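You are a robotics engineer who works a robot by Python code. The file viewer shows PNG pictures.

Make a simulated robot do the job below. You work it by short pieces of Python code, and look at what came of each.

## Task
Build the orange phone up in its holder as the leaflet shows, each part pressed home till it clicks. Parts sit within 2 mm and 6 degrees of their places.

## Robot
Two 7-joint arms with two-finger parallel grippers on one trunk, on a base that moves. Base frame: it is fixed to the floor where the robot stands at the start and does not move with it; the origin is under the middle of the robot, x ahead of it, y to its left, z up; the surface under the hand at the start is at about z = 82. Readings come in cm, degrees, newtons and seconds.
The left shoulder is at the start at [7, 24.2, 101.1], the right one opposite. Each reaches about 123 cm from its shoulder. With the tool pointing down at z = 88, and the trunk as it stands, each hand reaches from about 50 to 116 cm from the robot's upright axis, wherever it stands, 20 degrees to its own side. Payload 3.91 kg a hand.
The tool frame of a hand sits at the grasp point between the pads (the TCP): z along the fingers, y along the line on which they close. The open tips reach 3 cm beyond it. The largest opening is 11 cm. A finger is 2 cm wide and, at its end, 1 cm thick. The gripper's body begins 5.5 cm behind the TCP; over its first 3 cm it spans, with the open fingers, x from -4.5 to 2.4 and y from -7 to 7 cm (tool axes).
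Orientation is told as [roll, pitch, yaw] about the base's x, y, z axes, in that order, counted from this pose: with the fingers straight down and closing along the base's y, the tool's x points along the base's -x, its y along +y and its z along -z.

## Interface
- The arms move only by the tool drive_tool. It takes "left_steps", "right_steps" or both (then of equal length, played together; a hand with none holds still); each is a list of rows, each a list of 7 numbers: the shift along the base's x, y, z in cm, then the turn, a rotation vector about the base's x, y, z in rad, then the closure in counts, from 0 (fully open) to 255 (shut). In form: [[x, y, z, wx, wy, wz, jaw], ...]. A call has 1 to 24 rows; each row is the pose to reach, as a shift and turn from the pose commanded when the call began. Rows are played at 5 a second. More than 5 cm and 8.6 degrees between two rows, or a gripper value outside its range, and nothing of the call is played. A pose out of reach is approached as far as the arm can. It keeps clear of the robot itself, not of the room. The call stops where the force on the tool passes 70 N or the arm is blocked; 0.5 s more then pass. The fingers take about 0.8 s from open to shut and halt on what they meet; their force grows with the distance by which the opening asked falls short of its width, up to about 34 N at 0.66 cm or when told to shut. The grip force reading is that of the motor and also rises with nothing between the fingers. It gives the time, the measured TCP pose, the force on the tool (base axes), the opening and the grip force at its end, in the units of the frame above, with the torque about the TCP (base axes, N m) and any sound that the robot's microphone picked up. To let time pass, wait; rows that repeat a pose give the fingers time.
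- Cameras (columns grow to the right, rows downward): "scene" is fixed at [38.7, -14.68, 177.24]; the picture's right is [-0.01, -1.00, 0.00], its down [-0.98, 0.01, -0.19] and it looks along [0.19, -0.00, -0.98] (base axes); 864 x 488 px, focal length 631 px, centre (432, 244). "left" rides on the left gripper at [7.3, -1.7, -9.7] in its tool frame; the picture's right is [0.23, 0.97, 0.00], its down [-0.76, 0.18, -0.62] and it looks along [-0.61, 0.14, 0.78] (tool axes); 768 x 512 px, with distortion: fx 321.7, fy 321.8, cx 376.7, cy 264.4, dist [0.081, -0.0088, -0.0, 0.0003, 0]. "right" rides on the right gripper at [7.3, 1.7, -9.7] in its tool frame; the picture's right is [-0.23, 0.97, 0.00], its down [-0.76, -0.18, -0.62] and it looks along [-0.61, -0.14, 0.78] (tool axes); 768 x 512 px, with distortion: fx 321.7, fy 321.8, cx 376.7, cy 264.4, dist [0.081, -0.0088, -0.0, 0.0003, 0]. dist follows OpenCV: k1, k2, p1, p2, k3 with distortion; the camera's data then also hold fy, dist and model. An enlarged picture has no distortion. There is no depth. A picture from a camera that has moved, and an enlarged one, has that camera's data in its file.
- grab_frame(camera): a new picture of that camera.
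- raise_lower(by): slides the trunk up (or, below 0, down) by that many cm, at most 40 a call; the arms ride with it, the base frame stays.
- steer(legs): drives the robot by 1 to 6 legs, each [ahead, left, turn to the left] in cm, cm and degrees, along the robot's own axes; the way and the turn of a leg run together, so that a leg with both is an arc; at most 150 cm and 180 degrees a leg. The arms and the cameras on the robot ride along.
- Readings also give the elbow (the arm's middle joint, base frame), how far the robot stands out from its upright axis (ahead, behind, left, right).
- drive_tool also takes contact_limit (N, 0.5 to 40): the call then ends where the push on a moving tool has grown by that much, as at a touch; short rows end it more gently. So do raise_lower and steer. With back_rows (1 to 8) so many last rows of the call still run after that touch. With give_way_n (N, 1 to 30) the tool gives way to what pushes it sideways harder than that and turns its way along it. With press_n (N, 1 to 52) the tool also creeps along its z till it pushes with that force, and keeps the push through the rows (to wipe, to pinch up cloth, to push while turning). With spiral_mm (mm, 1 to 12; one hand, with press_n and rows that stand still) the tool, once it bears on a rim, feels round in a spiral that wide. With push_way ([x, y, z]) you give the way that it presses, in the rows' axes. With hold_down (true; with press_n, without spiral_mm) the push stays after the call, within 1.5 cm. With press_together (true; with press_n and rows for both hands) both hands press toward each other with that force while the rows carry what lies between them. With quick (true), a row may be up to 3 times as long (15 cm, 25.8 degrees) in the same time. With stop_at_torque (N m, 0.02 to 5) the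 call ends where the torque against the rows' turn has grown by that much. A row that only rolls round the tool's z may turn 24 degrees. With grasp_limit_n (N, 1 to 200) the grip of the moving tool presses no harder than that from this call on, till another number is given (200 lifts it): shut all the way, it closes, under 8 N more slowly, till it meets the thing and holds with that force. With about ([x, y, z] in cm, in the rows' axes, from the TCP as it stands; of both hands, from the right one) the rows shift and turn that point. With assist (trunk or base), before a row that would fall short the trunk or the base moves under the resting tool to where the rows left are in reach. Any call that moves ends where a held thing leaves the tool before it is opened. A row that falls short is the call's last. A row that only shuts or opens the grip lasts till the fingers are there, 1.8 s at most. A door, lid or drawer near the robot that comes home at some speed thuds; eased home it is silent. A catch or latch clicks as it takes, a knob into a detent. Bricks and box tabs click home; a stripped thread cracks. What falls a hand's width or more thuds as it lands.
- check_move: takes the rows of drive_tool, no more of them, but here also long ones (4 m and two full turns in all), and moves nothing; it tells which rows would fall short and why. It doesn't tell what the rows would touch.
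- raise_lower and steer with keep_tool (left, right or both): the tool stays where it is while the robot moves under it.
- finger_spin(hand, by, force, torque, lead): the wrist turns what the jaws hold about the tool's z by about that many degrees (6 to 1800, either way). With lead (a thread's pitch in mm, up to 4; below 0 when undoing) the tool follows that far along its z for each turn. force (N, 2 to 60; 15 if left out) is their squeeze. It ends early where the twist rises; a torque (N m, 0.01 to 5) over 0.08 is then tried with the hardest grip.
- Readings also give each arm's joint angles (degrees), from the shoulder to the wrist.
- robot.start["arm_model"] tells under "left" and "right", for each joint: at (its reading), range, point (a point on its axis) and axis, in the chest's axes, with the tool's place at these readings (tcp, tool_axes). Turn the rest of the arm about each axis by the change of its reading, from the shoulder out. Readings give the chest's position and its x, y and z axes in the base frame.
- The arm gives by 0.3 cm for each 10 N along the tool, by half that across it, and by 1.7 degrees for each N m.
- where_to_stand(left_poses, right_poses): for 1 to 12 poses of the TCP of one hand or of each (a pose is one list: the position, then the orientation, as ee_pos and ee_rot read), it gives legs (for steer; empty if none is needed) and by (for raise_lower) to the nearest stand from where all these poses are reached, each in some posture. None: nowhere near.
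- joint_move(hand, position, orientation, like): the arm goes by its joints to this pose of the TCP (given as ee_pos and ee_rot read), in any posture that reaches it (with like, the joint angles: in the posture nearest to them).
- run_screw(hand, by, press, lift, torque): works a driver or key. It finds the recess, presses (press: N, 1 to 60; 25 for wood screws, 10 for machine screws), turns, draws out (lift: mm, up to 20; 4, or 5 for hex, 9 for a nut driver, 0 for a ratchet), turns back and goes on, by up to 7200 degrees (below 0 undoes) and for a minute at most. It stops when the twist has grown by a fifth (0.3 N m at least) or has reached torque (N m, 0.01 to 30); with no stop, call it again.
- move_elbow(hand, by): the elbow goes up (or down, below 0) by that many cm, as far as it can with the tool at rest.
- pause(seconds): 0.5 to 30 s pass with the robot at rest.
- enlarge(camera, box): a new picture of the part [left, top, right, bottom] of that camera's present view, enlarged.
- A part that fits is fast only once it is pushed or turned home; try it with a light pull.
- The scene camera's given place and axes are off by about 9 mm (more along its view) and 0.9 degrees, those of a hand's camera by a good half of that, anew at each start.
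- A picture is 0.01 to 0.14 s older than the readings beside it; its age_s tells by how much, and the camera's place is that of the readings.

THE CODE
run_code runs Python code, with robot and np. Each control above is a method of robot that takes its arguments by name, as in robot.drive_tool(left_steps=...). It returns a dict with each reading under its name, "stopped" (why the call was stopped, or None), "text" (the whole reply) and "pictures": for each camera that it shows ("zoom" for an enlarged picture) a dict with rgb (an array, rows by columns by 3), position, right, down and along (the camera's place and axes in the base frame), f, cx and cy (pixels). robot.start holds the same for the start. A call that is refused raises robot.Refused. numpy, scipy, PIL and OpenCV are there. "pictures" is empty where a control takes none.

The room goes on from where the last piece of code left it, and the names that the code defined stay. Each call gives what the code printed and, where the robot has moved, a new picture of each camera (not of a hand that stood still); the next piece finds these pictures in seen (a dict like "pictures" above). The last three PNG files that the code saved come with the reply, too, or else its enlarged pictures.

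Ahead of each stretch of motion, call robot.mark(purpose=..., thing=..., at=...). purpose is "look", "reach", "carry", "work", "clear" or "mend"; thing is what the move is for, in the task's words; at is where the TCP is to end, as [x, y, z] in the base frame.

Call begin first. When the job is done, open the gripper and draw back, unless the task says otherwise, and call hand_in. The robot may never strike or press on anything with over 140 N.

Request:
begin()

```text
The code runs in /workdir/runs/start0.
time_s: 0.0
left_ee_pos: [70.99, 3.78, 109.04]
left_ee_rot: [0.0, 0.1, 0.0]
left_wrist_force: [0.8, 0.0, -0.3]
left_ft_torque: [0.02, 0.0, -0.02]
left_finger_gap: 10.99
left_finger_force: 0.0
left_joint angles: [94.7, 28.2, -65.2, 101.4, -80.2, 115.3, -103.7]
left_elbow: [56.36, 47.08, 106.72]
right_ee_pos: [63.4, -46.3, 108.4]
right_ee_rot: [0.0, 0.0, 0.0]
right_wrist_force: [0.2, -0.3, -0.2]
right_ft_torque: [0.0, 0.0, -0.02]
right_finger_gap: 10.98
right_finger_force: 0.1
right_joint angles: [-13.0, 124.3, 22.4, 110.7, 123.2, -83.8, 29.8]
right_elbow: [17.47, -67.97, 131.16]
trunk travel left (down, up): [-45.6, 48.4]
robot x, y, heading: [0.21, -0.05, 0.3]
stands out: [76.6, 27.0, 55.6, 78.4]
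chest position: [0.83, -0.21, 101.05]
chest axes: [[1.0, 0.0, -0.0085], [0.0, 1.0, 0.0025], [0.0085, -0.0025, 1.0]]
at 0 s; pictures: scene, right, left
```

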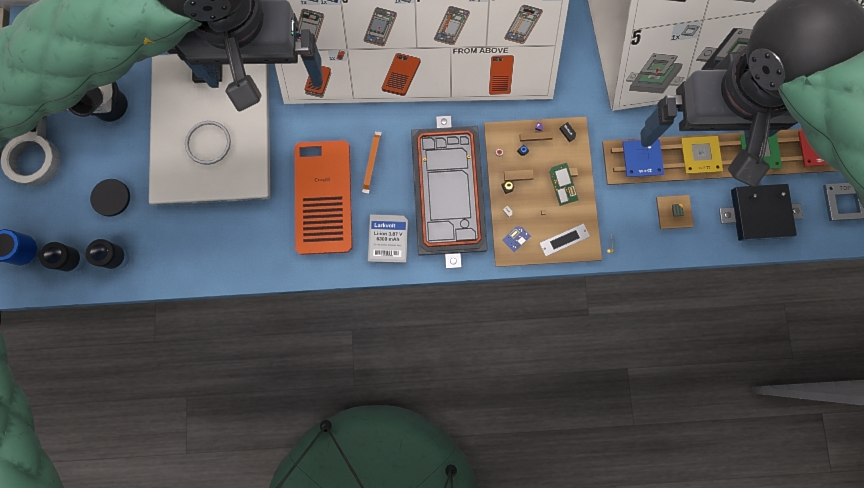

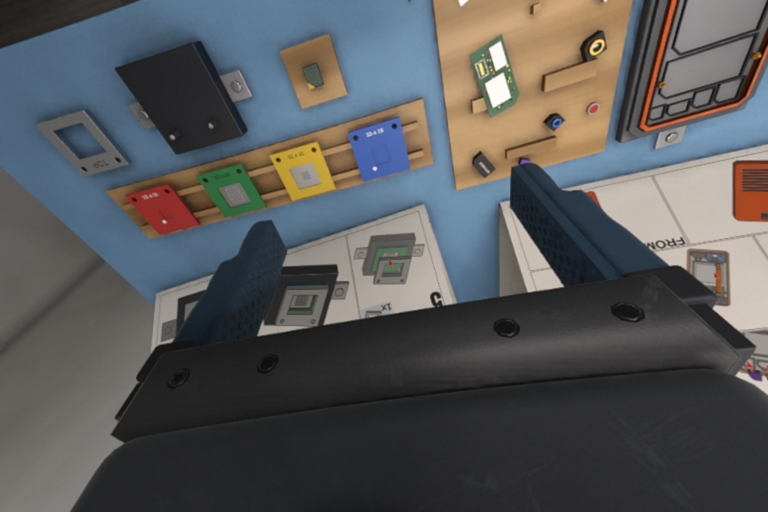

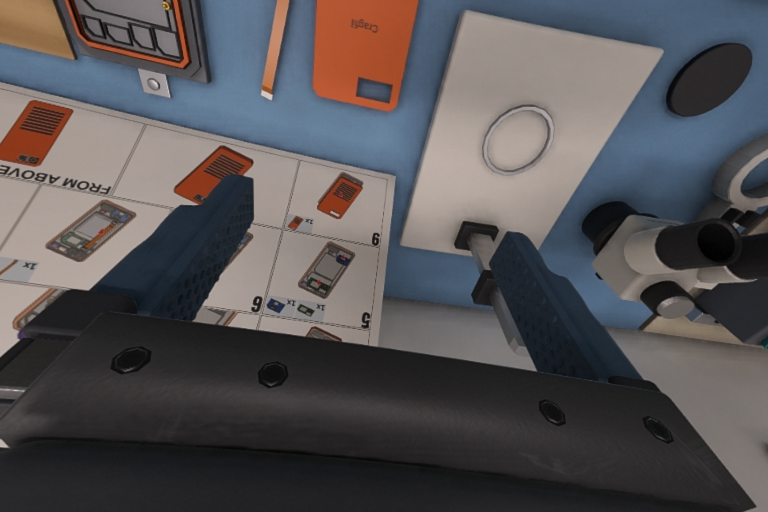

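```python
from PIL import Image
import os, json
print(robot.start.keys())
print(robot.start['text'])
print(robot.start['arm_model'])
def z(cam, box, name=None):
    r = robot.enlarge(camera=cam, box=box)
    p = r['pictures']['zoom']
    print({k:(v if k!='rgb' else v.shape) for k,v in p.items()})
    if name: Image.fromarray(p['rgb']).save(name)
    return p
a=z('scene',[270,0,570,110],'a.png')
b=z('scene',[400,105,630,275],'b.png')
c=z('scene',[280,120,420,275],'c.png')
```

```text
dict_keys(['stopped', 'text', 'time_s', 'left_ee_pos', 'left_ee_rot', 'left_wrist_force', 'left_ft_torque', 'left_finger_gap', 'left_finger_force', 'left_joint angles', 'left_elbow', 'right_ee_pos', 'right_ee_rot', 'right_wrist_force', 'right_ft_torque', 'right_finger_gap', 'right_finger_force', 'right_joint angles', 'right_elbow', 'trunk travel left (down, up)', 'robot x, y, heading', 'stands out', 'chest position', 'chest axes', 'pictures', 'arm_model'])
time_s: 0.0
left_ee_pos: [70.99, 3.78, 109.04]
left_ee_rot: [0.0, 0.1, 0.0]
left_wrist_force: [0.8, 0.0, -0.3]
left_ft_torque: [0.02, 0.0, -0.02]
left_finger_gap: 10.99
left_finger_force: 0.0
left_joint angles: [94.7, 28.2, -65.2, 101.4, -80.2, 115.3, -103.7]
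left_elbow: [56.36, 47.08, 106.72]
right_ee_pos: [63.4, -46.3, 108.4]
right_ee_rot: [0.0, 0.0, 0.0]
right_wrist_force: [0.2, -0.3, -0.2]
right_ft_torque: [0.0, 0.0, -0.02]
right_finger_gap: 10.98
right_finger_force: 0.1
right_joint angles: [-13.0, 124.3, 22.4, 110.7, 123.2, -83.8, 29.8]
right_elbow: [17.47, -67.97, 131.16]
trunk travel left (down, up): [-45.6, 48.4]
robot x, y, heading: [0.21, -0.05, 0.3]
stands out: [76.6, 27.0, 55.6, 78.4]
chest position: [0.83, -0.21, 101.05]
chest axes: [[1.0, 0.0, -0.0085], [0.0, 1.0, 0.0025], [0.0085, -0.0025, 1.0]]
{'left': {'at': [94.73, 28.19, -65.25, 101.38, -80.2, 115.26, -103.75], 'range': [[-66.0, 170.0], [-23.0, 147.0], [-147.0, 147.0], [2.0, 144.0], [-164.0, 164.0], [-115.0, 115.0], [-172.0, 172.0]], 'point': [[6.14, 15.84, 0.09], [6.14, 24.5, 0.07], [20.38, 32.17, 1.35], [55.05, 47.09, 6.04], [61.86, 34.22, 13.59], [68.93, 4.45, 28.3], [69.02, 4.43, 22.8]], 'axis': [[0.0, -1.0, 0.0025], [-0.091, 0.0025, 0.9958], [-0.8777, -0.4726, -0.0791], [0.2796, -0.3713, -0.8854], [-0.2083, 0.8768, -0.4334], [0.9712, 0.238, 0.0147], [-0.0161, 0.0038, 0.9999]], 'slides': [False, False, False, False, False, False, False], 'tcp': [69.23, 4.38, 9.3], 'tool_axes': [[-0.9999, -0.0003, -0.0161], [-0.0003, 1.0, -0.0038], [0.0161, -0.0038, -0.9999]]}, 'right': {'at': [-12.98, 124.33, 22.39, 110.74, 123.16, -83.78, 29.8], 'range': [[-66.0, 170.0], [-23.0, 147.0], [-147.0, 147.0], [2.0, 144.0], [-164.0, 164.0], [-115.0, 115.0], [-172.0, 172.0]], 'point': [[6.14, -15.34, 0.16], [6.14, -24.0, 0.19], [8.12, -37.38, 9.15], [16.34, -67.79, 30.46], [31.85, -62.49, 30.99], [61.2, -45.75, 27.72], [61.29, -45.78, 22.22]], 'axis': [[0.0, -1.0, 0.0025], [-0.9763, 0.0006, 0.2164], [0.122, -0.8245, 0.5526], [-0.2066, 0.5234, 0.8266], [0.8646, 0.4931, -0.0961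], [0.4964, -0.868, 0.012], [0.0166, -0.0044, -0.9999]], 'slides': [False, False, False, False, False, False, False], 'tcp': [61.52, -45.84, 8.73], 'tool_axes': [[-0.9999, 0.0005, -0.0166], [0.0005, 1.0, -0.0044], [0.0166, -0.0044, -0.9999]]}}
{'position': array([ 38.7 , -14.68, 177.24]), 'right': array([-0.0054, -1.    ,  0.    ]), 'down': array([-0.9817,  0.0053, -0.1905]), 'along': array([ 0.1905, -0.001 , -0.9817]), 'f': 1818.4, 'cx': 466.6, 'cy': 702.7, 'age_s': 0.023, 'rgb': (488, 864, 3)}
{'position': array([ 38.7 , -14.68, 177.24]), 'right': array([-0.0054, -1.    ,  0.    ]), 'down': array([-0.9817,  0.0053, -0.1905]), 'along': array([ 0.1905, -0.001 , -0.9817]), 'f': 1812.4, 'cx': 193.7, 'cy': 399.0, 'age_s': 0.023, 'rgb': (488, 864, 3)}
{'position': array([ 38.7 , -14.68, 177.24]), 'right': array([-0.0054, -1.    ,  0.    ]), 'down': array([-0.9817,  0.0053, -0.1905]), 'along': array([ 0.1905, -0.001 , -0.9817]), 'f': 1987.8, 'cx': 690.2, 'cy': 390.4, 'age_s': 0.023, 'rgb': (488, 864, 3)}
at 0 s; pictures: a.png, b.png, c.png
```

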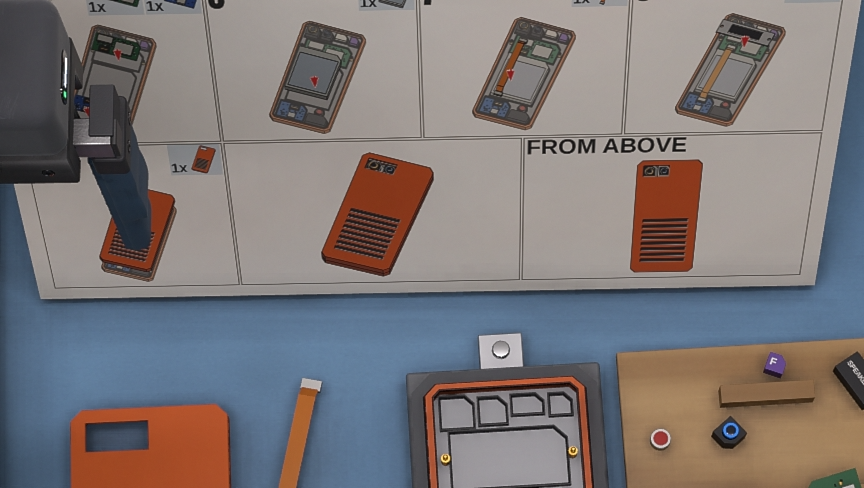

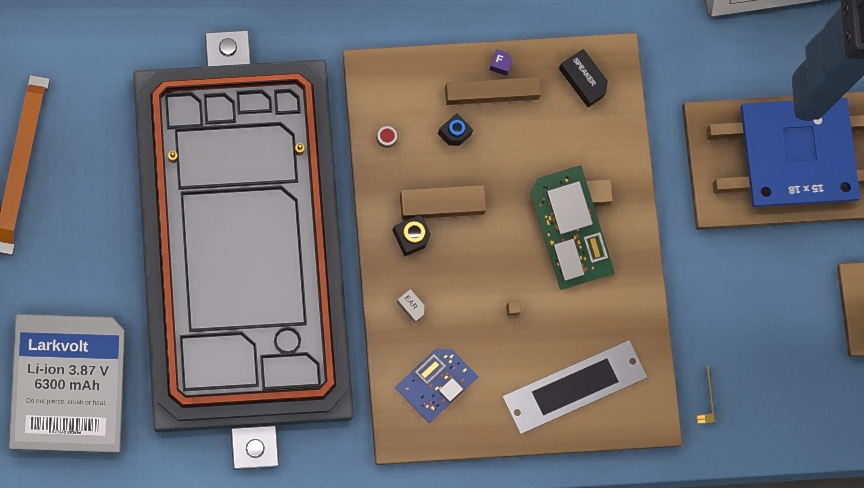

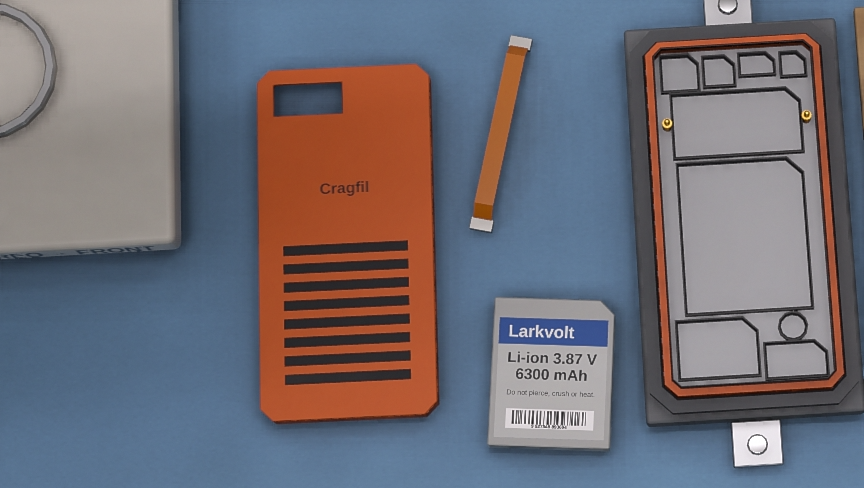

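```python
a=z('left',[0,130,400,400],'a.png')
b=z('scene',[285,0,425,80],'b.png')
c=z('scene',[420,0,560,80],'c.png')
for k,p in robot.start['pictures'].items():
    print(k,{kk:(v if kk!='rgb' else v.shape) for kk,v in p.items()})
```

```text
{'position': array([ 63.86,   2.27, 118.8 ]), 'right': array([-0.2261,  0.9741,  0.002 ]), 'down': array([0.7631, 0.1758, 0.6219]), 'along': array([ 0.6054,  0.1422, -0.7831]), 'f': 618.8, 'cx': 696.4, 'cy': 254.8, 'age_s': 0.015, 'rgb': (512, 768, 3)}
{'position': array([ 38.7 , -14.68, 177.24]), 'right': array([-0.0054, -1.    ,  0.    ]), 'down': array([-0.9817,  0.0053, -0.1905]), 'along': array([ 0.1905, -0.001 , -0.9817]), 'f': 3851.4, 'cx': 901.7, 'cy': 1488.4, 'age_s': 0.023, 'rgb': (488, 864, 3)}
{'position': array([ 38.7 , -14.68, 177.24]), 'right': array([-0.0054, -1.    ,  0.    ]), 'down': array([-0.9817,  0.0053, -0.1905]), 'along': array([ 0.1905, -0.001 , -0.9817]), 'f': 3851.4, 'cx': 78.2, 'cy': 1488.4, 'age_s': 0.023, 'rgb': (488, 864, 3)}
scene {'position': array([ 38.7 , -14.68, 177.24]), 'right': array([-0.0054, -1.    ,  0.    ]), 'down': array([-0.9817,  0.0053, -0.1905]), 'along': array([ 0.1905, -0.001 , -0.9817]), 'f': 631.4, 'cx': 432.0, 'cy': 244.0, 'age_s': 0.023, 'rgb': (488, 864, 3)}
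right {'position': array([ 56.01, -44.59, 118.09]), 'right': array([2.287e-01, 9.735e-01, 6.000e-04]), 'down': array([ 0.7613, -0.1792,  0.6231]), 'along': array([ 0.6067, -0.1421, -0.7821]), 'f': 321.7, 'cx': 376.7, 'cy': 264.4, 'fy': 321.8, 'dist': array([ 0.081 , -0.0088, -0.    ,  0.0003,  0.    ]), 'model': 'radial', 'age_s': 0.036, 'rgb': (512, 768, 3)}
left {'position': array([ 63.86,   2.27, 118.8 ]), 'right': array([-0.2261,  0.9741,  0.002 ]), 'down': array([0.7631, 0.1758, 0.6219]), 'along': array([ 0.6054,  0.1422, -0.7831]), 'f': 321.7, 'cx': 376.7, 'cy': 264.4, 'fy': 321.8, 'dist': array([ 0.081 , -0.0088, -0.    ,  0.0003,  0.    ]), 'model': 'radial', 'age_s': 0.015, 'rgb': (512, 768, 3)}
at 0 s; pictures: a.png, b.png, c.png
```

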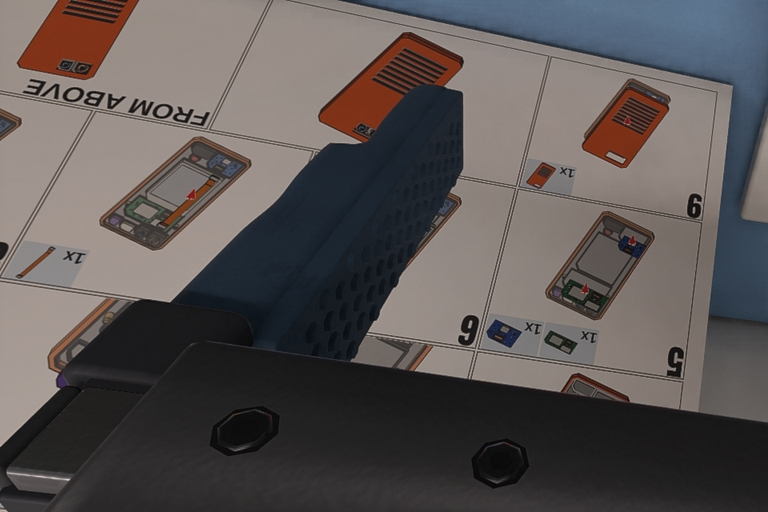

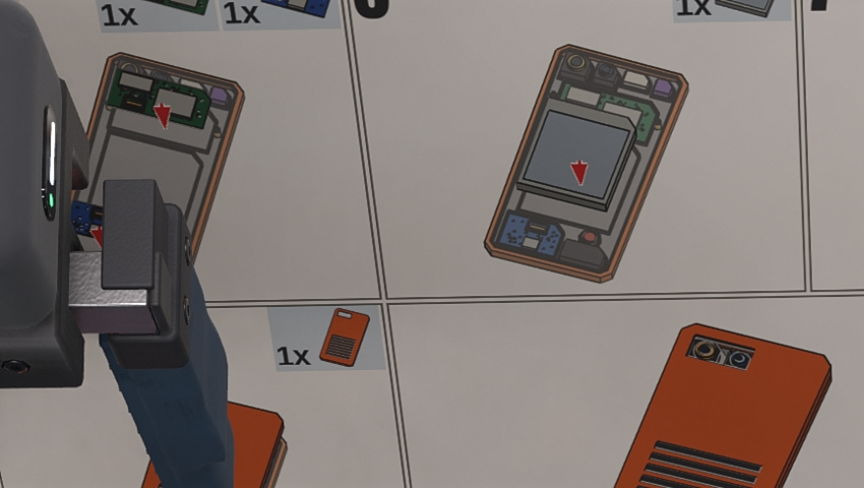

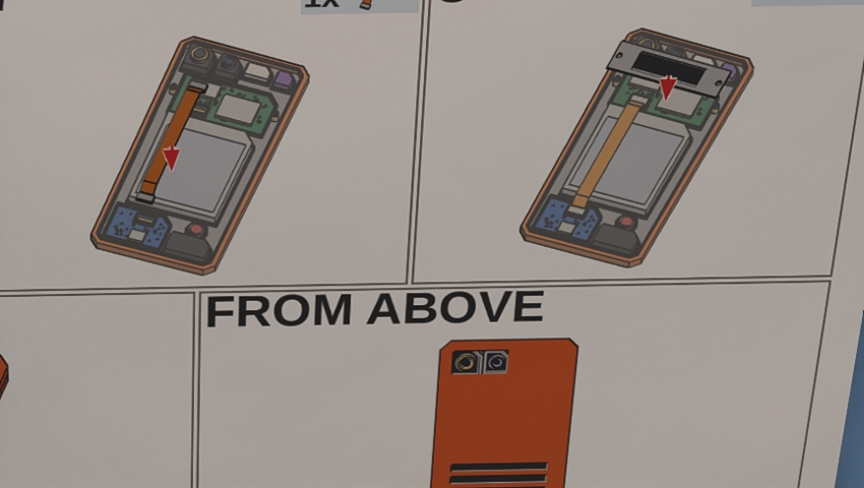

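```python
def z(cam, box, name=None):
    r = robot.enlarge(camera=cam, box=box)
    p = r['pictures']['zoom']
    if name: Image.fromarray(p['rgb']).save(name)
    return p
S1=z('scene',[470,110,614,191],'a.png')
S2=z('scene',[475,160,619,241],'b.png')
S3=z('scene',[480,200,624,281],'c.png')
def ray(p,u,v):
    import cv2
    if 'dist' in p and p.get('dist') is not None:
        K=np.array([[p['f'],0,p['cx']],[0,p['fy'],p['cy']],[0,0,1]])
        x,y=cv2.undistortPoints(np.array([[[u,v]]],float),K,np.array(p['dist']))[0,0]
    else:
        x,y=(u-p['cx'])/p['f'],(v-p['cy'])/p['f']
    d=x*p['right']+y*p['down']+p['along']
    return d/np.linalg.norm(d)
def bp(p,u,v,zz):
    d=ray(p,u,v); o=p['position']
    return o+d*(zz-o[2])/d[2]
sc=robot.start['pictures']['scene']
for n,(u,v) in dict(leafBL=(284,104),leafBR=(553,99),holderT=(444,121),holderB=(453,261),F=(539,126),spk=(568,131),red=(499,152),blue=(523,150),gold=(508,186),ear=(508,211),main=(564,184),sub=(517,238),shield=(564,240),batt=(388,238),cover=(323,197),flex=(372,162),edgeL=(0,310),edgeR=(864,269)).items():
    print(n,bp(sc,u,v,82.5).round(1))
```

```text
leafBL [80.   8.7 82.5]
leafBR [ 80.6 -34.3  82.5]
holderT [ 77.  -16.8  82.5]
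holderB [ 54.4 -18.   82.5]
F [ 76.1 -31.8  82.5]
spk [ 75.2 -36.4  82.5]
red [ 71.8 -25.4  82.5]
blue [ 72.1 -29.2  82.5]
gold [ 66.2 -26.7  82.5]
ear [ 62.2 -26.5  82.5]
main [ 66.5 -35.4  82.5]
sub [ 58.  -27.8  82.5]
shield [ 57.6 -35.   82.5]
batt [58.1 -8.  82.5]
cover [64.6  2.1 82.5]
flex [70.2 -5.4 82.5]
edgeL [47.4 50.  82.5]
edgeR [ 52.9 -80.3  82.5]
at 0 s; pictures: a.png, b.png, c.png
```

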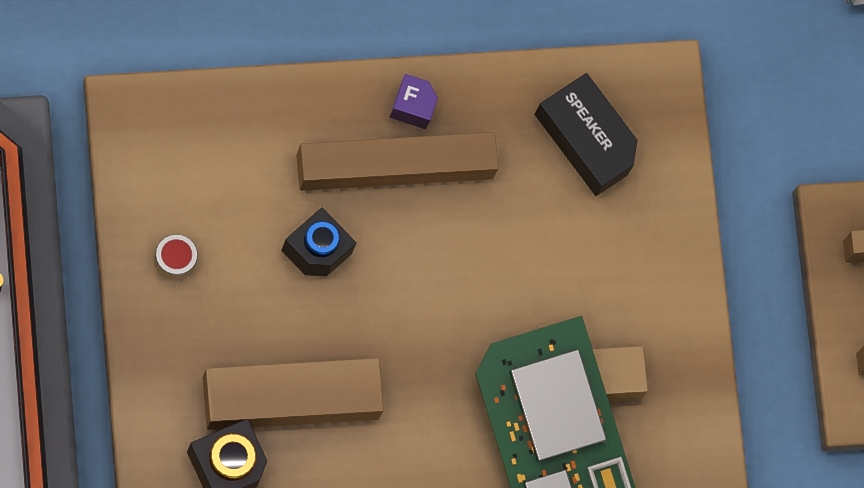

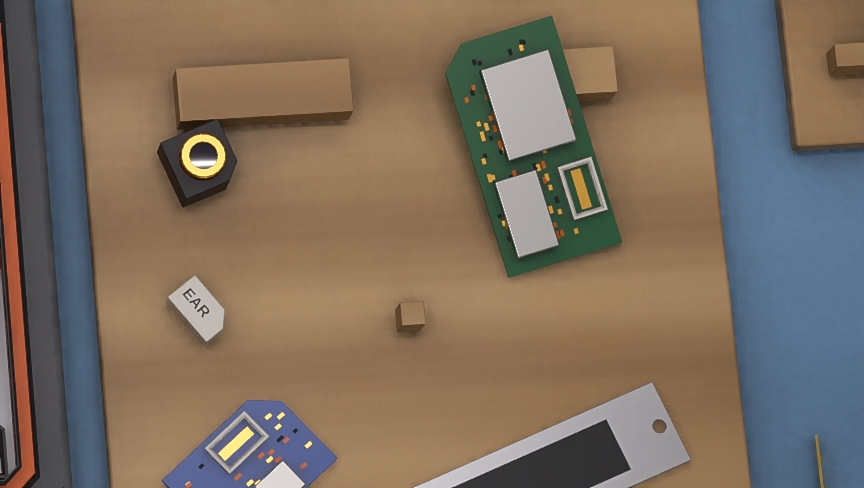

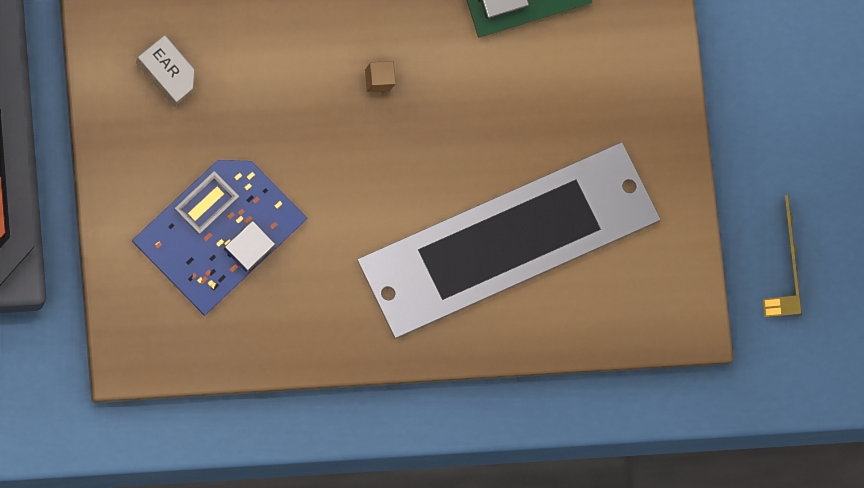

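```python
R1=z('right',[430,20,570,130],'a.png')
R2=z('right',[510,15,650,140],'b.png')
R3=z('right',[450,100,590,200],'c.png')
```

```text
at 0 s; pictures: a.png, b.png, c.png
```

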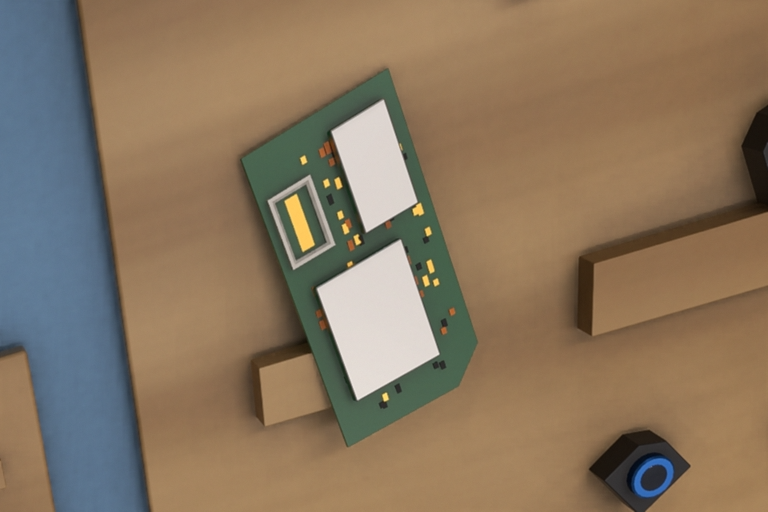

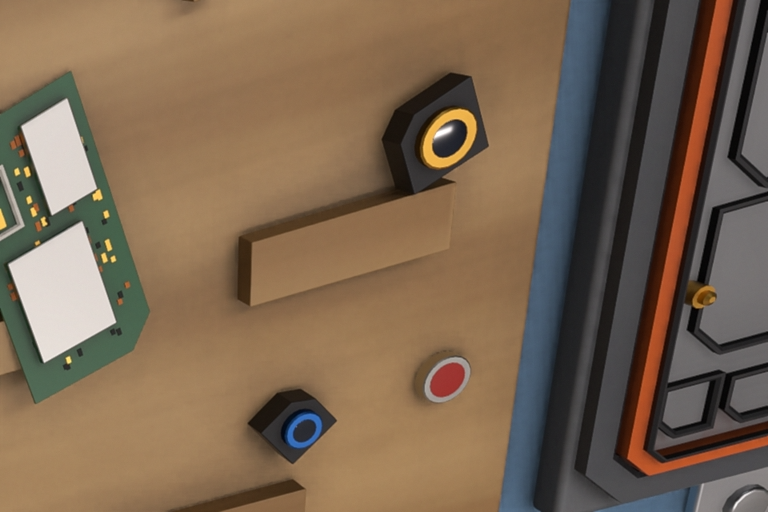

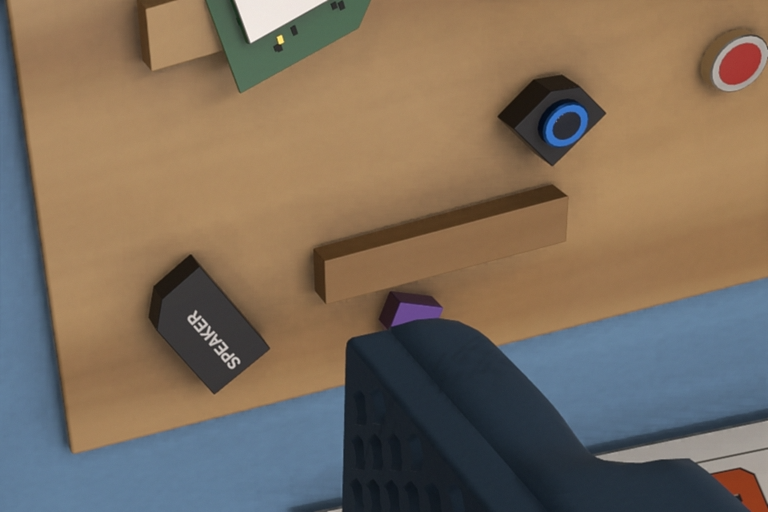

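```python
F1=z('scene',[375,112,519,193],'a.png')
F2=z('scene',[380,190,524,271],'b.png')
F3=z('right',[610,0,768,150],'c.png')
```

```text
at 0 s; pictures: a.png, b.png, c.png
```

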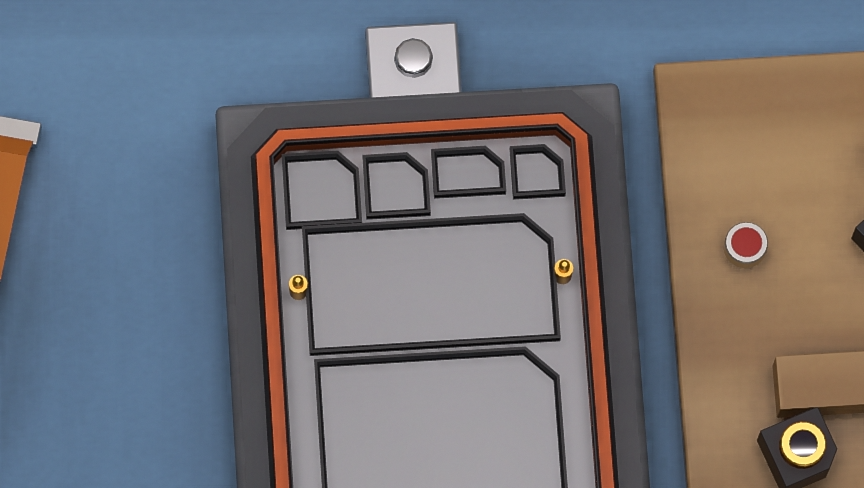

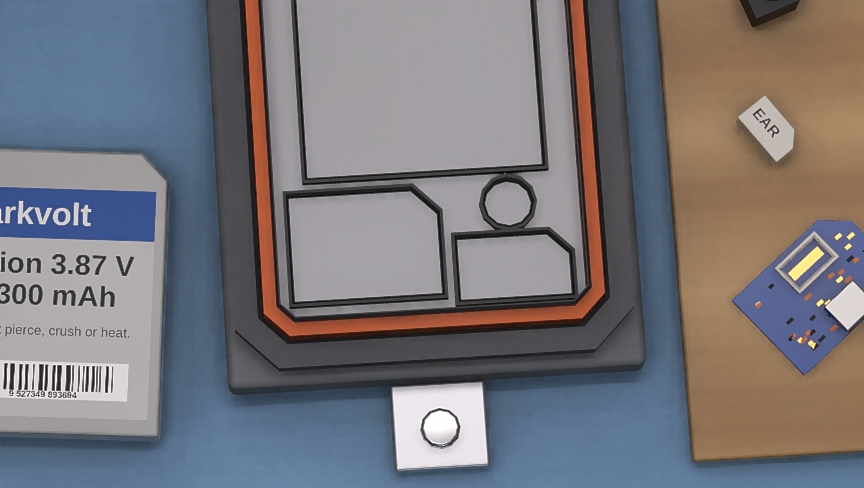

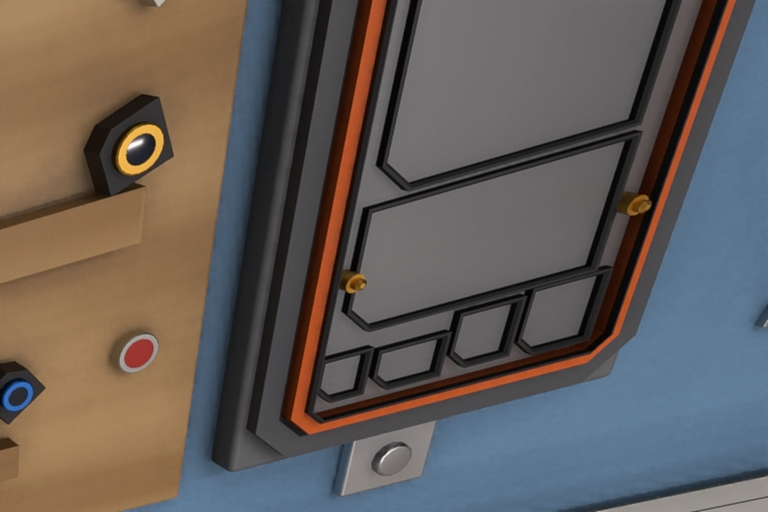

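```python
import cv2, pickle
from scipy.spatial.transform import Rotation as Rot
from scipy.optimize import least_squares
R0=np.diag([-1.,1,-1])
def Rof(rpy): return Rot.from_euler('xyz',rpy,degrees=True).as_matrix()@R0
def camR(p):
    M=np.stack([p['right'],p['down'],p['along']],1); U,_,V=np.linalg.svd(M); return U@V
st=robot.start
NOM={}
for h in ('left','right'):
    Rt=Rof(st[h+'_ee_rot']); p=st['pictures'][h]
    NOM[h]=(Rt.T@camR(p), Rt.T@(p['position']-np.array(st[h+'_ee_pos'])))
    print(h,NOM[h], st[h+'_ee_pos'], st[h+'_ee_rot'])
def tri(obs):
    A=np.zeros((3,3));b=np.zeros(3)
    for o,d in obs:
        M=np.eye(3)-np.outer(d,d);A+=M;b+=M@o
    X=np.linalg.solve(A,b)
    return X,[np.linalg.norm(np.cross(X-o,d)) for o,d in obs]
lp=st['pictures']['left']; rp=st['pictures']['right']
def T(*a): 
    X,e=tri([(p['position'],ray(p,u,v)) for p,u,v in a]); return X.round(2),np.round(e,2)
print('leaf BL',T((sc,284,104),(lp,395,175)))
print('leaf BR',T((sc,553,99),(rp,499,202)))
print('leaf row line L',T((sc,451,47),(lp,113,196)))
# main board corners
print(T((S2,552,16),(R1,347,446)),T((S2,622,242),(R1,241,158)),T((S2,508,277),(R1,388,68)),T((S2,445,74),(R1,478,341)),T((S2,460,43),(R1,460,385)))
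print('mat corner',T((S1,697,41),(R3,73,451)))
print('block',T((S1,496,133),(R3,327,302)),T((S1,380,359),(R2,252,305)))
def proj(Rc,tc,X,f=321.7,cx=376.7,cy=264.4,dist=True):
    Y=(np.atleast_2d(X)-tc)@Rc; x=Y[:,0]/Y[:,2];y=Y[:,1]/Y[:,2]
    if dist:
        r2=x*x+y*y;k=1+0.081*r2-0.0088*r2*r2;x=x*k;y=y*k
    return np.stack([f*x+cx,f*y+cy],1)
def overlay(h,pos,rpy):
    Rt=Rof(rpy);Rc=Rt@NOM[h][0];tc=np.array(pos)+Rt@NOM[h][1]
    im=st['pictures'][h]['rgb'].copy()
    for poly,col in (([[89.5,8,98],[90,-34,98],[96.5,-34,110],[96,8,110]],(255,0,0)),([[56,-12,83],[56,-23,83],[76,-23,83],[76,-12,83]],(0,255,0)),([[54,-24,83],[54,-40,83],[77,-40,83],[77,-24,83]],(255,255,0)),([[55,7,82],[55,-11,82],[75,-11,82],[75,7,82]],(0,255,255))):
        cv2.polylines(im,[proj(Rc,tc,np.array(poly,float)).astype(np.int32)],True,col,2)
    print(tc.round(1)); return im
ims=[overlay('left',[52,14,106],[0,-50,-38]),overlay('left',[55,16,112],[0,-45,-42]),overlay('left',[52,14,106],[15,-48,-52]),overlay('left',[55,16,110],[20,-42,-60])]
Image.fromarray(np.vstack([np.hstack(ims[:2]),np.hstack(ims[2:])])).save('a.png')
z('scene',[0,0,290,280],'b.png');z('left',[440,150,768,420],'c.png');
```

```text
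left (array([[ 0.22610715, -0.76202241, -0.60679272],
       [ 0.97410104,  0.17582588,  0.14217037],
       [-0.00164714, -0.62322316,  0.78204231]]), array([ 7.14702355, -1.51      , -9.74754094])) [70.99, 3.78, 109.04] [0.0, 0.1, 0.0]
right (array([[-2.28702678e-01, -7.61312066e-01, -6.06711648e-01],
       [ 9.73496153e-01, -1.79219270e-01, -1.42076364e-01],
       [-5.69967862e-04, -6.23124700e-01,  7.82122294e-01]]), array([ 7.39,  1.71, -9.69])) [63.4, -46.3, 108.4] [0.0, 0.0, 0.0]
leaf BL (array([73.97,  5.81, 94.99]), array([0.57, 0.57]))
leaf BR (array([ 80.06, -34.15,  80.77]), array([1.25, 1.25]))
leaf row line L (array([ 84.15, -17.91,  90.93]), array([0.92, 0.92]))
(array([ 68.4 , -35.64,  83.82]), array([1.09, 1.09])) (array([ 62.54, -37.34,  83.97]), array([0.95, 0.95])) (array([ 61.79, -34.52,  83.44]), array([0.93, 0.93])) (array([ 66.99, -32.93,  83.58]), array([1.04, 1.04])) (array([ 67.76, -33.31,  83.66]), array([1.07, 1.07]))
mat corner (array([ 76.82, -39.3 ,  81.21]), array([1.24, 1.24]))
block (array([ 73.75, -33.69,  82.61]), array([1.17, 1.17])) (array([ 67.51, -30.55,  83.25]), array([1.05, 1.05]))
[ 41.6  20.2 106.8]
[ 45.1  22.9 113.8]
[ 41.8  20.6 106.7]
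[ 45.3  23.2 111.6]
at 0 s; pictures: a.png, b.png, c.png
```

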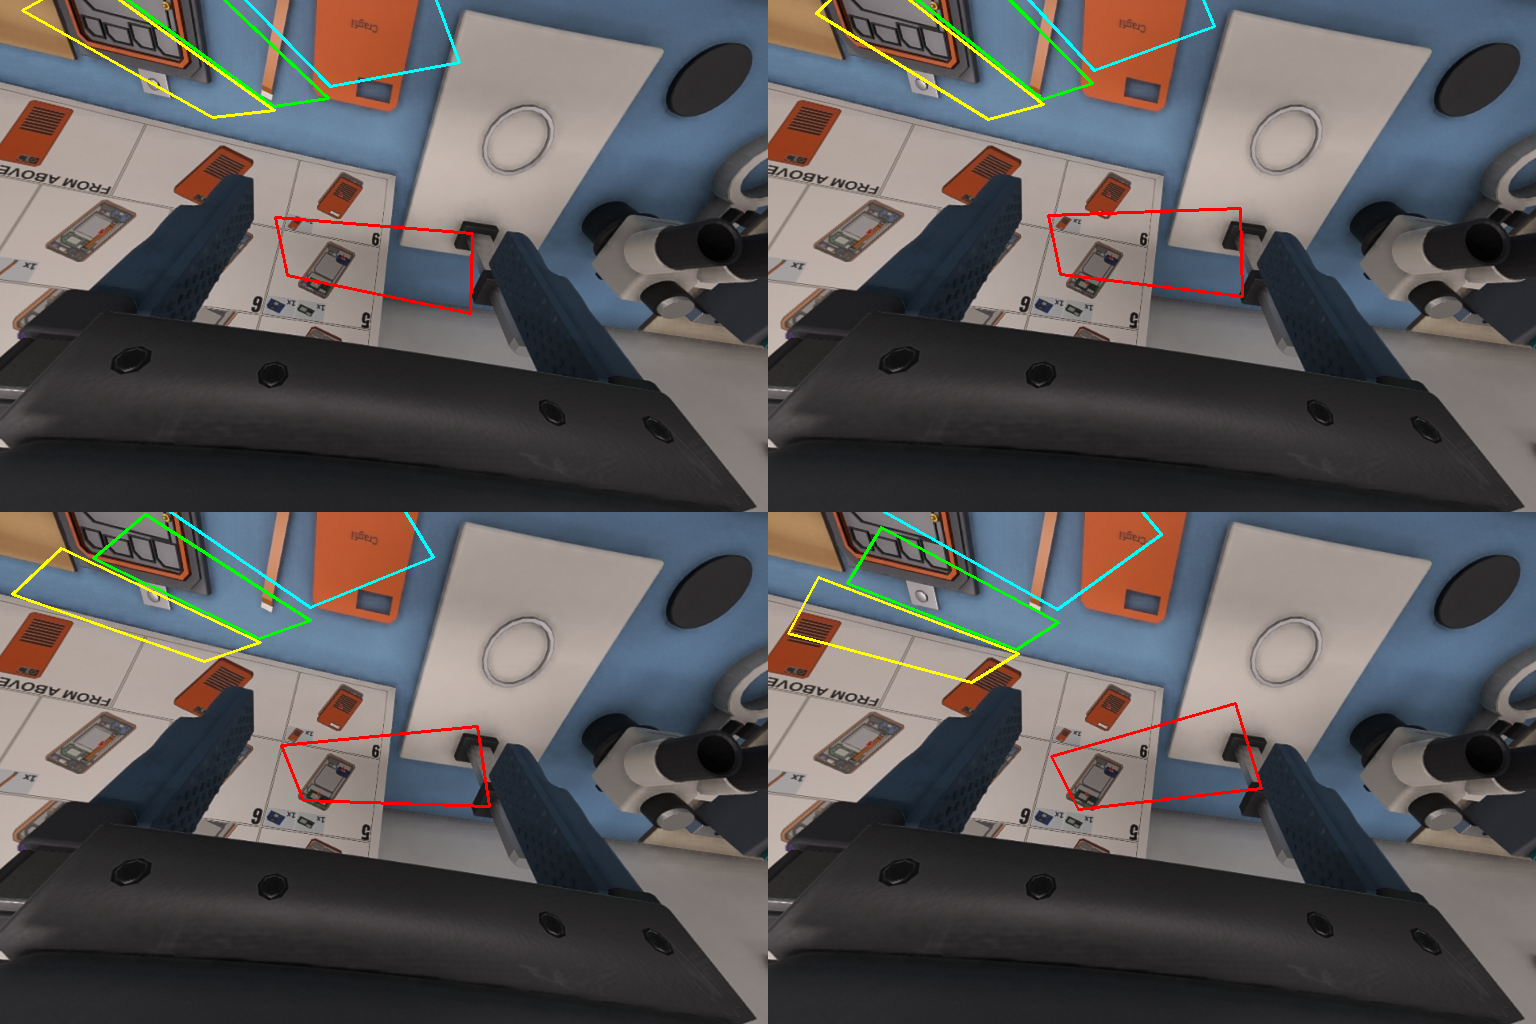

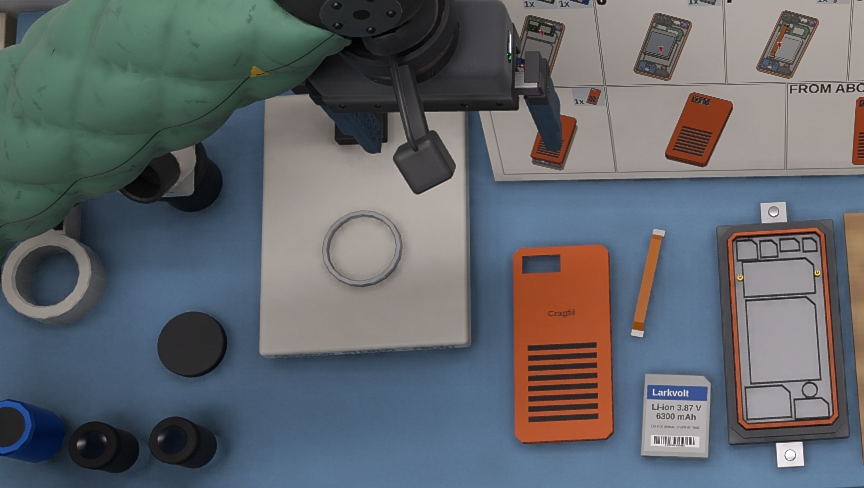

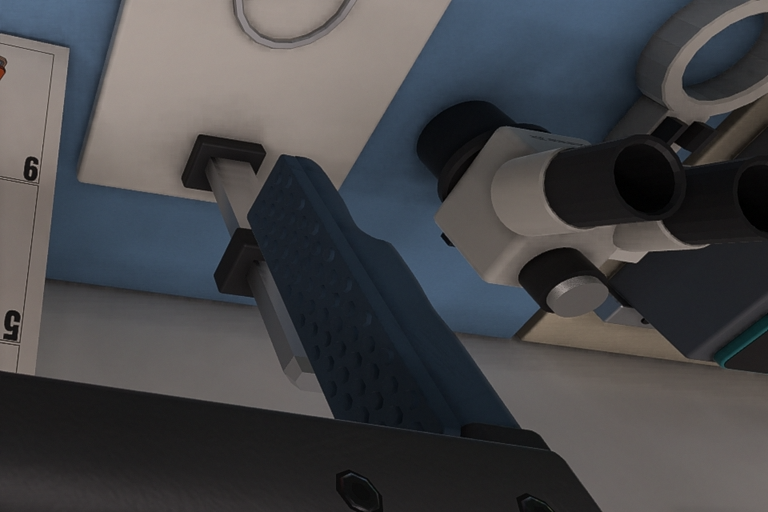

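```python
CMD={'left':[np.array([71.0,3.9,109.0]),Rof([0,0,0]),0.],'right':[np.array([63.35,-46.3,108.4]),Rof([0,0,0]),0.]}
def smooth(s): return s*s*(3-2*s)
def rows_for(h,wps,step=3.0,rstep=6.0):
    """wps: list of (pos,R,jaw); piecewise path sampled into rows"""
    p0,Rr0,j0=CMD[h]; rows=[]; pa,Ra,ja=p0,Rr0,j0
    for w in wps:
        pb,Rb,jb=np.array(w[0],float),w[1],w[2]
        stp=w[3] if len(w)>3 else step
        rv=Rot.from_matrix(Rb@Ra.T).as_rotvec()
        n=max(1,int(np.ceil(max(np.linalg.norm(pb-pa)/stp,np.degrees(np.linalg.norm(rv))/rstep)-1e-6)))
        for i in range(1,n+1):
            s=i/n; R=Rot.from_rotvec(rv*s).as_matrix()@Ra
            rows.append([*(pa+(pb-pa)*s-p0),*Rot.from_matrix(R@Rr0.T).as_rotvec(),float(ja+(jb-ja)*s)])
        pa,Ra,ja=pb,Rb,jb
    return [[float(x) for x in r] for r in rows]
cands=[([54,12,107],[24,-38,-62]),([54,11,107],[28,-35,-66]),([55,12,109],[20,-36,-58]),([53,10,108],[25,-36,-60])]
ims=[overlay('left',*c) for c in cands]
Image.fromarray(np.vstack([np.hstack(ims[:2]),np.hstack(ims[2:])])).save('a.png')
for c in cands:
    r=robot.check_move(left_steps=rows_for('left',[(c[0],Rof(c[1]),0)])); print(r['text'])
```

```text
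[ 44.2  19.  109.1]
[ 44.4  18.1 109.4]
[ 45.2  18.7 111.8]
[ 42.9  16.4 110.4]
every row is in reach
every row is in reach
every row is in reach
every row is in reach
at 0 s; pictures: scene, a.png
```

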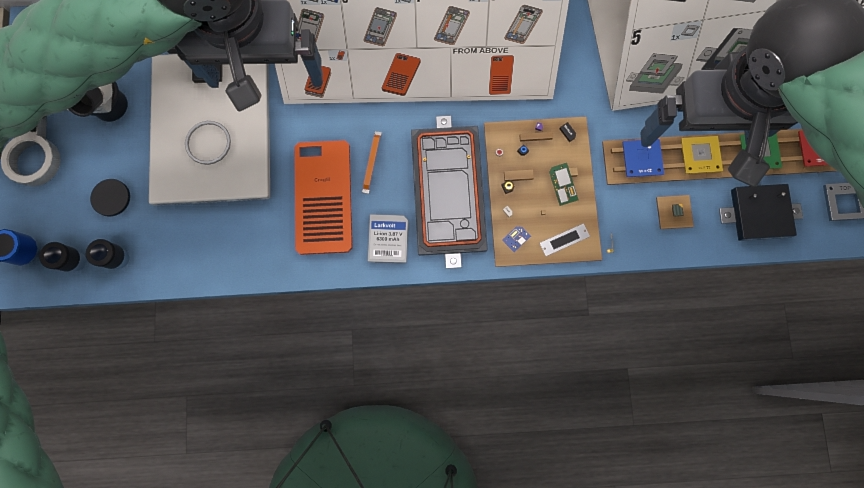

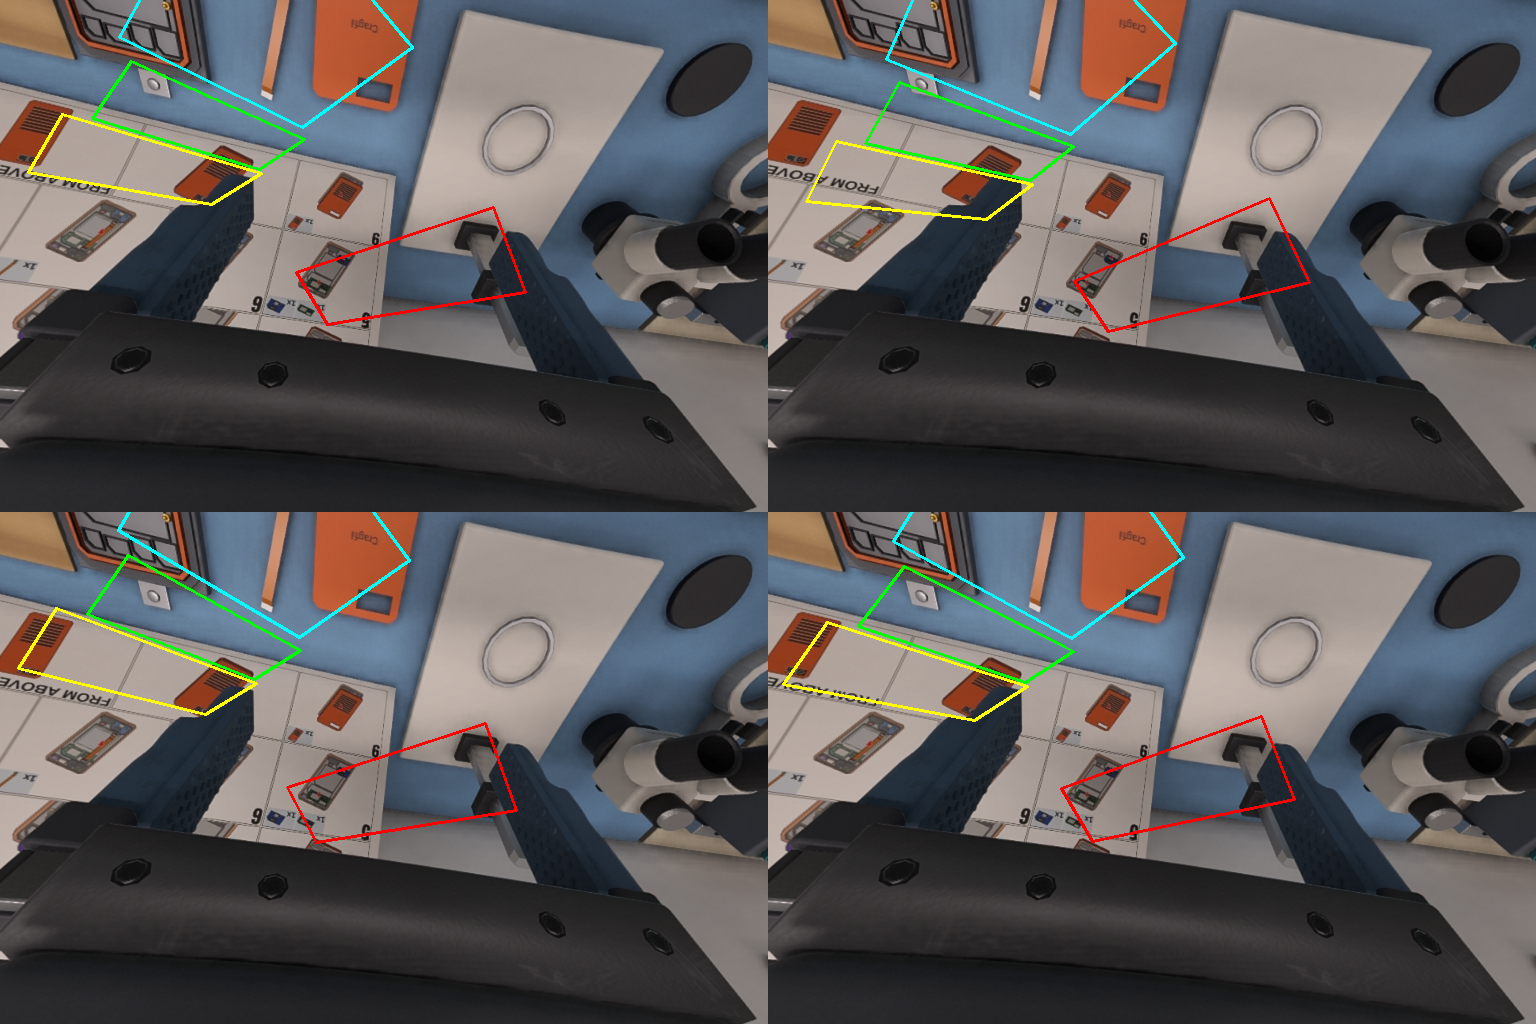

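```python
import time
t0=time.time()
VIEWS={}
def tiles(cam,box,name):
    w,hh=(144,81) if cam=='scene' else (129,86)
    W,H=(864,488) if cam=='scene' else (768,512)
    out=[]
    nx=max(1,int(np.ceil((box[2]-box[0]-w)/(w*0.88)))+1); ny=max(1,int(np.ceil((box[3]-box[1]-hh)/(hh*0.85)))+1)
    for y in np.linspace(box[1],max(box[1],box[3]-hh),ny):
        for x in np.linspace(box[0],max(box[0],box[2]-w),nx):
            x=int(np.clip(x,0,W-w));y=int(np.clip(y,0,H-hh))
            out.append(z(cam,[x,y,x+w,y+hh]))
    g=robot.grab_frame(camera=cam)
    VIEWS[name]=dict(cam=cam,tiles=out,full=g['pictures'][cam],read={k:v for k,v in g.items() if k not in('pictures',)},cmd=None if cam=='scene' else [CMD[cam][0].copy(),CMD[cam][1].copy(),CMD[cam][2]])
    return VIEWS[name]
tiles('scene',[280,105,630,280],'s0');print(time.time()-t0)
tiles('left',[0,0,430,120],'l0');print(time.time()-t0)
tiles('right',[425,0,768,200],'r0');print(time.time()-t0)
print(VIEWS['r0']['read'])
def go(h,wps,step=3.0,rstep=6.0,quiet=False,**kw):
    rows=rows_for(h,wps,step,rstep)
    assert len(rows)<=24,len(rows)
    r=robot.drive_tool(**{h+'_steps':rows},**kw)
    CMD[h]=[np.array(wps[-1][0],float),wps[-1][1],wps[-1][2]]
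    global LAST; LAST=r
    if not quiet: print(r['text'])
    return r
robot.mark(purpose='look',thing='leaflet',at=[54,12,108])
r=go('left',[([54,12,108],Rof([22,-38,-57]),0)])
```

```text
6.612553358078003
13.269383192062378
21.232187032699585
{'stopped': None, 'text': 'taken', 'taken': ''}
time_s: 2.8
left_ee_pos: [54.09, 11.79, 107.98]
left_ee_rot: [21.9, -37.7, -57.0]
left_wrist_force: [-0.5, 0.1, -0.1]
left_ft_torque: [0.02, 0.0, 0.0]
left_finger_gap: 10.99
left_finger_force: 0.1
left_joint angles: [102.8, 53.5, -69.5, 141.9, -100.6, 85.3, -139.2]
left_elbow: [40.77, 65.59, 110.25]
right_ee_pos: [63.43, -46.33, 108.35]
right_ee_rot: [0.1, 0.1, 0.0]
right_wrist_force: [-0.1, 0.4, -0.4]
right_ft_torque: [0.05, 0.03, 0.0]
right_finger_gap: 10.98
right_finger_force: 0.1
right_joint angles: [-13.4, 124.3, 22.4, 110.4, 123.2, -83.7, 29.5]
right_elbow: [17.61, -68.18, 131.14]
left joints allow a turn about the tool's z of: [30.0, -320.0]
trunk travel left (down, up): [-45.6, 48.4]
robot x, y, heading: [0.21, -0.05, 0.3]
stands out: [69.1, 27.0, 74.3, 78.3]
chest position: [0.62, -0.12, 101.06]
chest axes: [[1.0, -0.0001, -0.0069], [0.0001, 1.0, 0.0012], [0.0069, -0.0012, 1.0]]
at 3 s; pictures: scene, left, 049_zoom.png, 050_zoom.png, 051_zoom.png
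```

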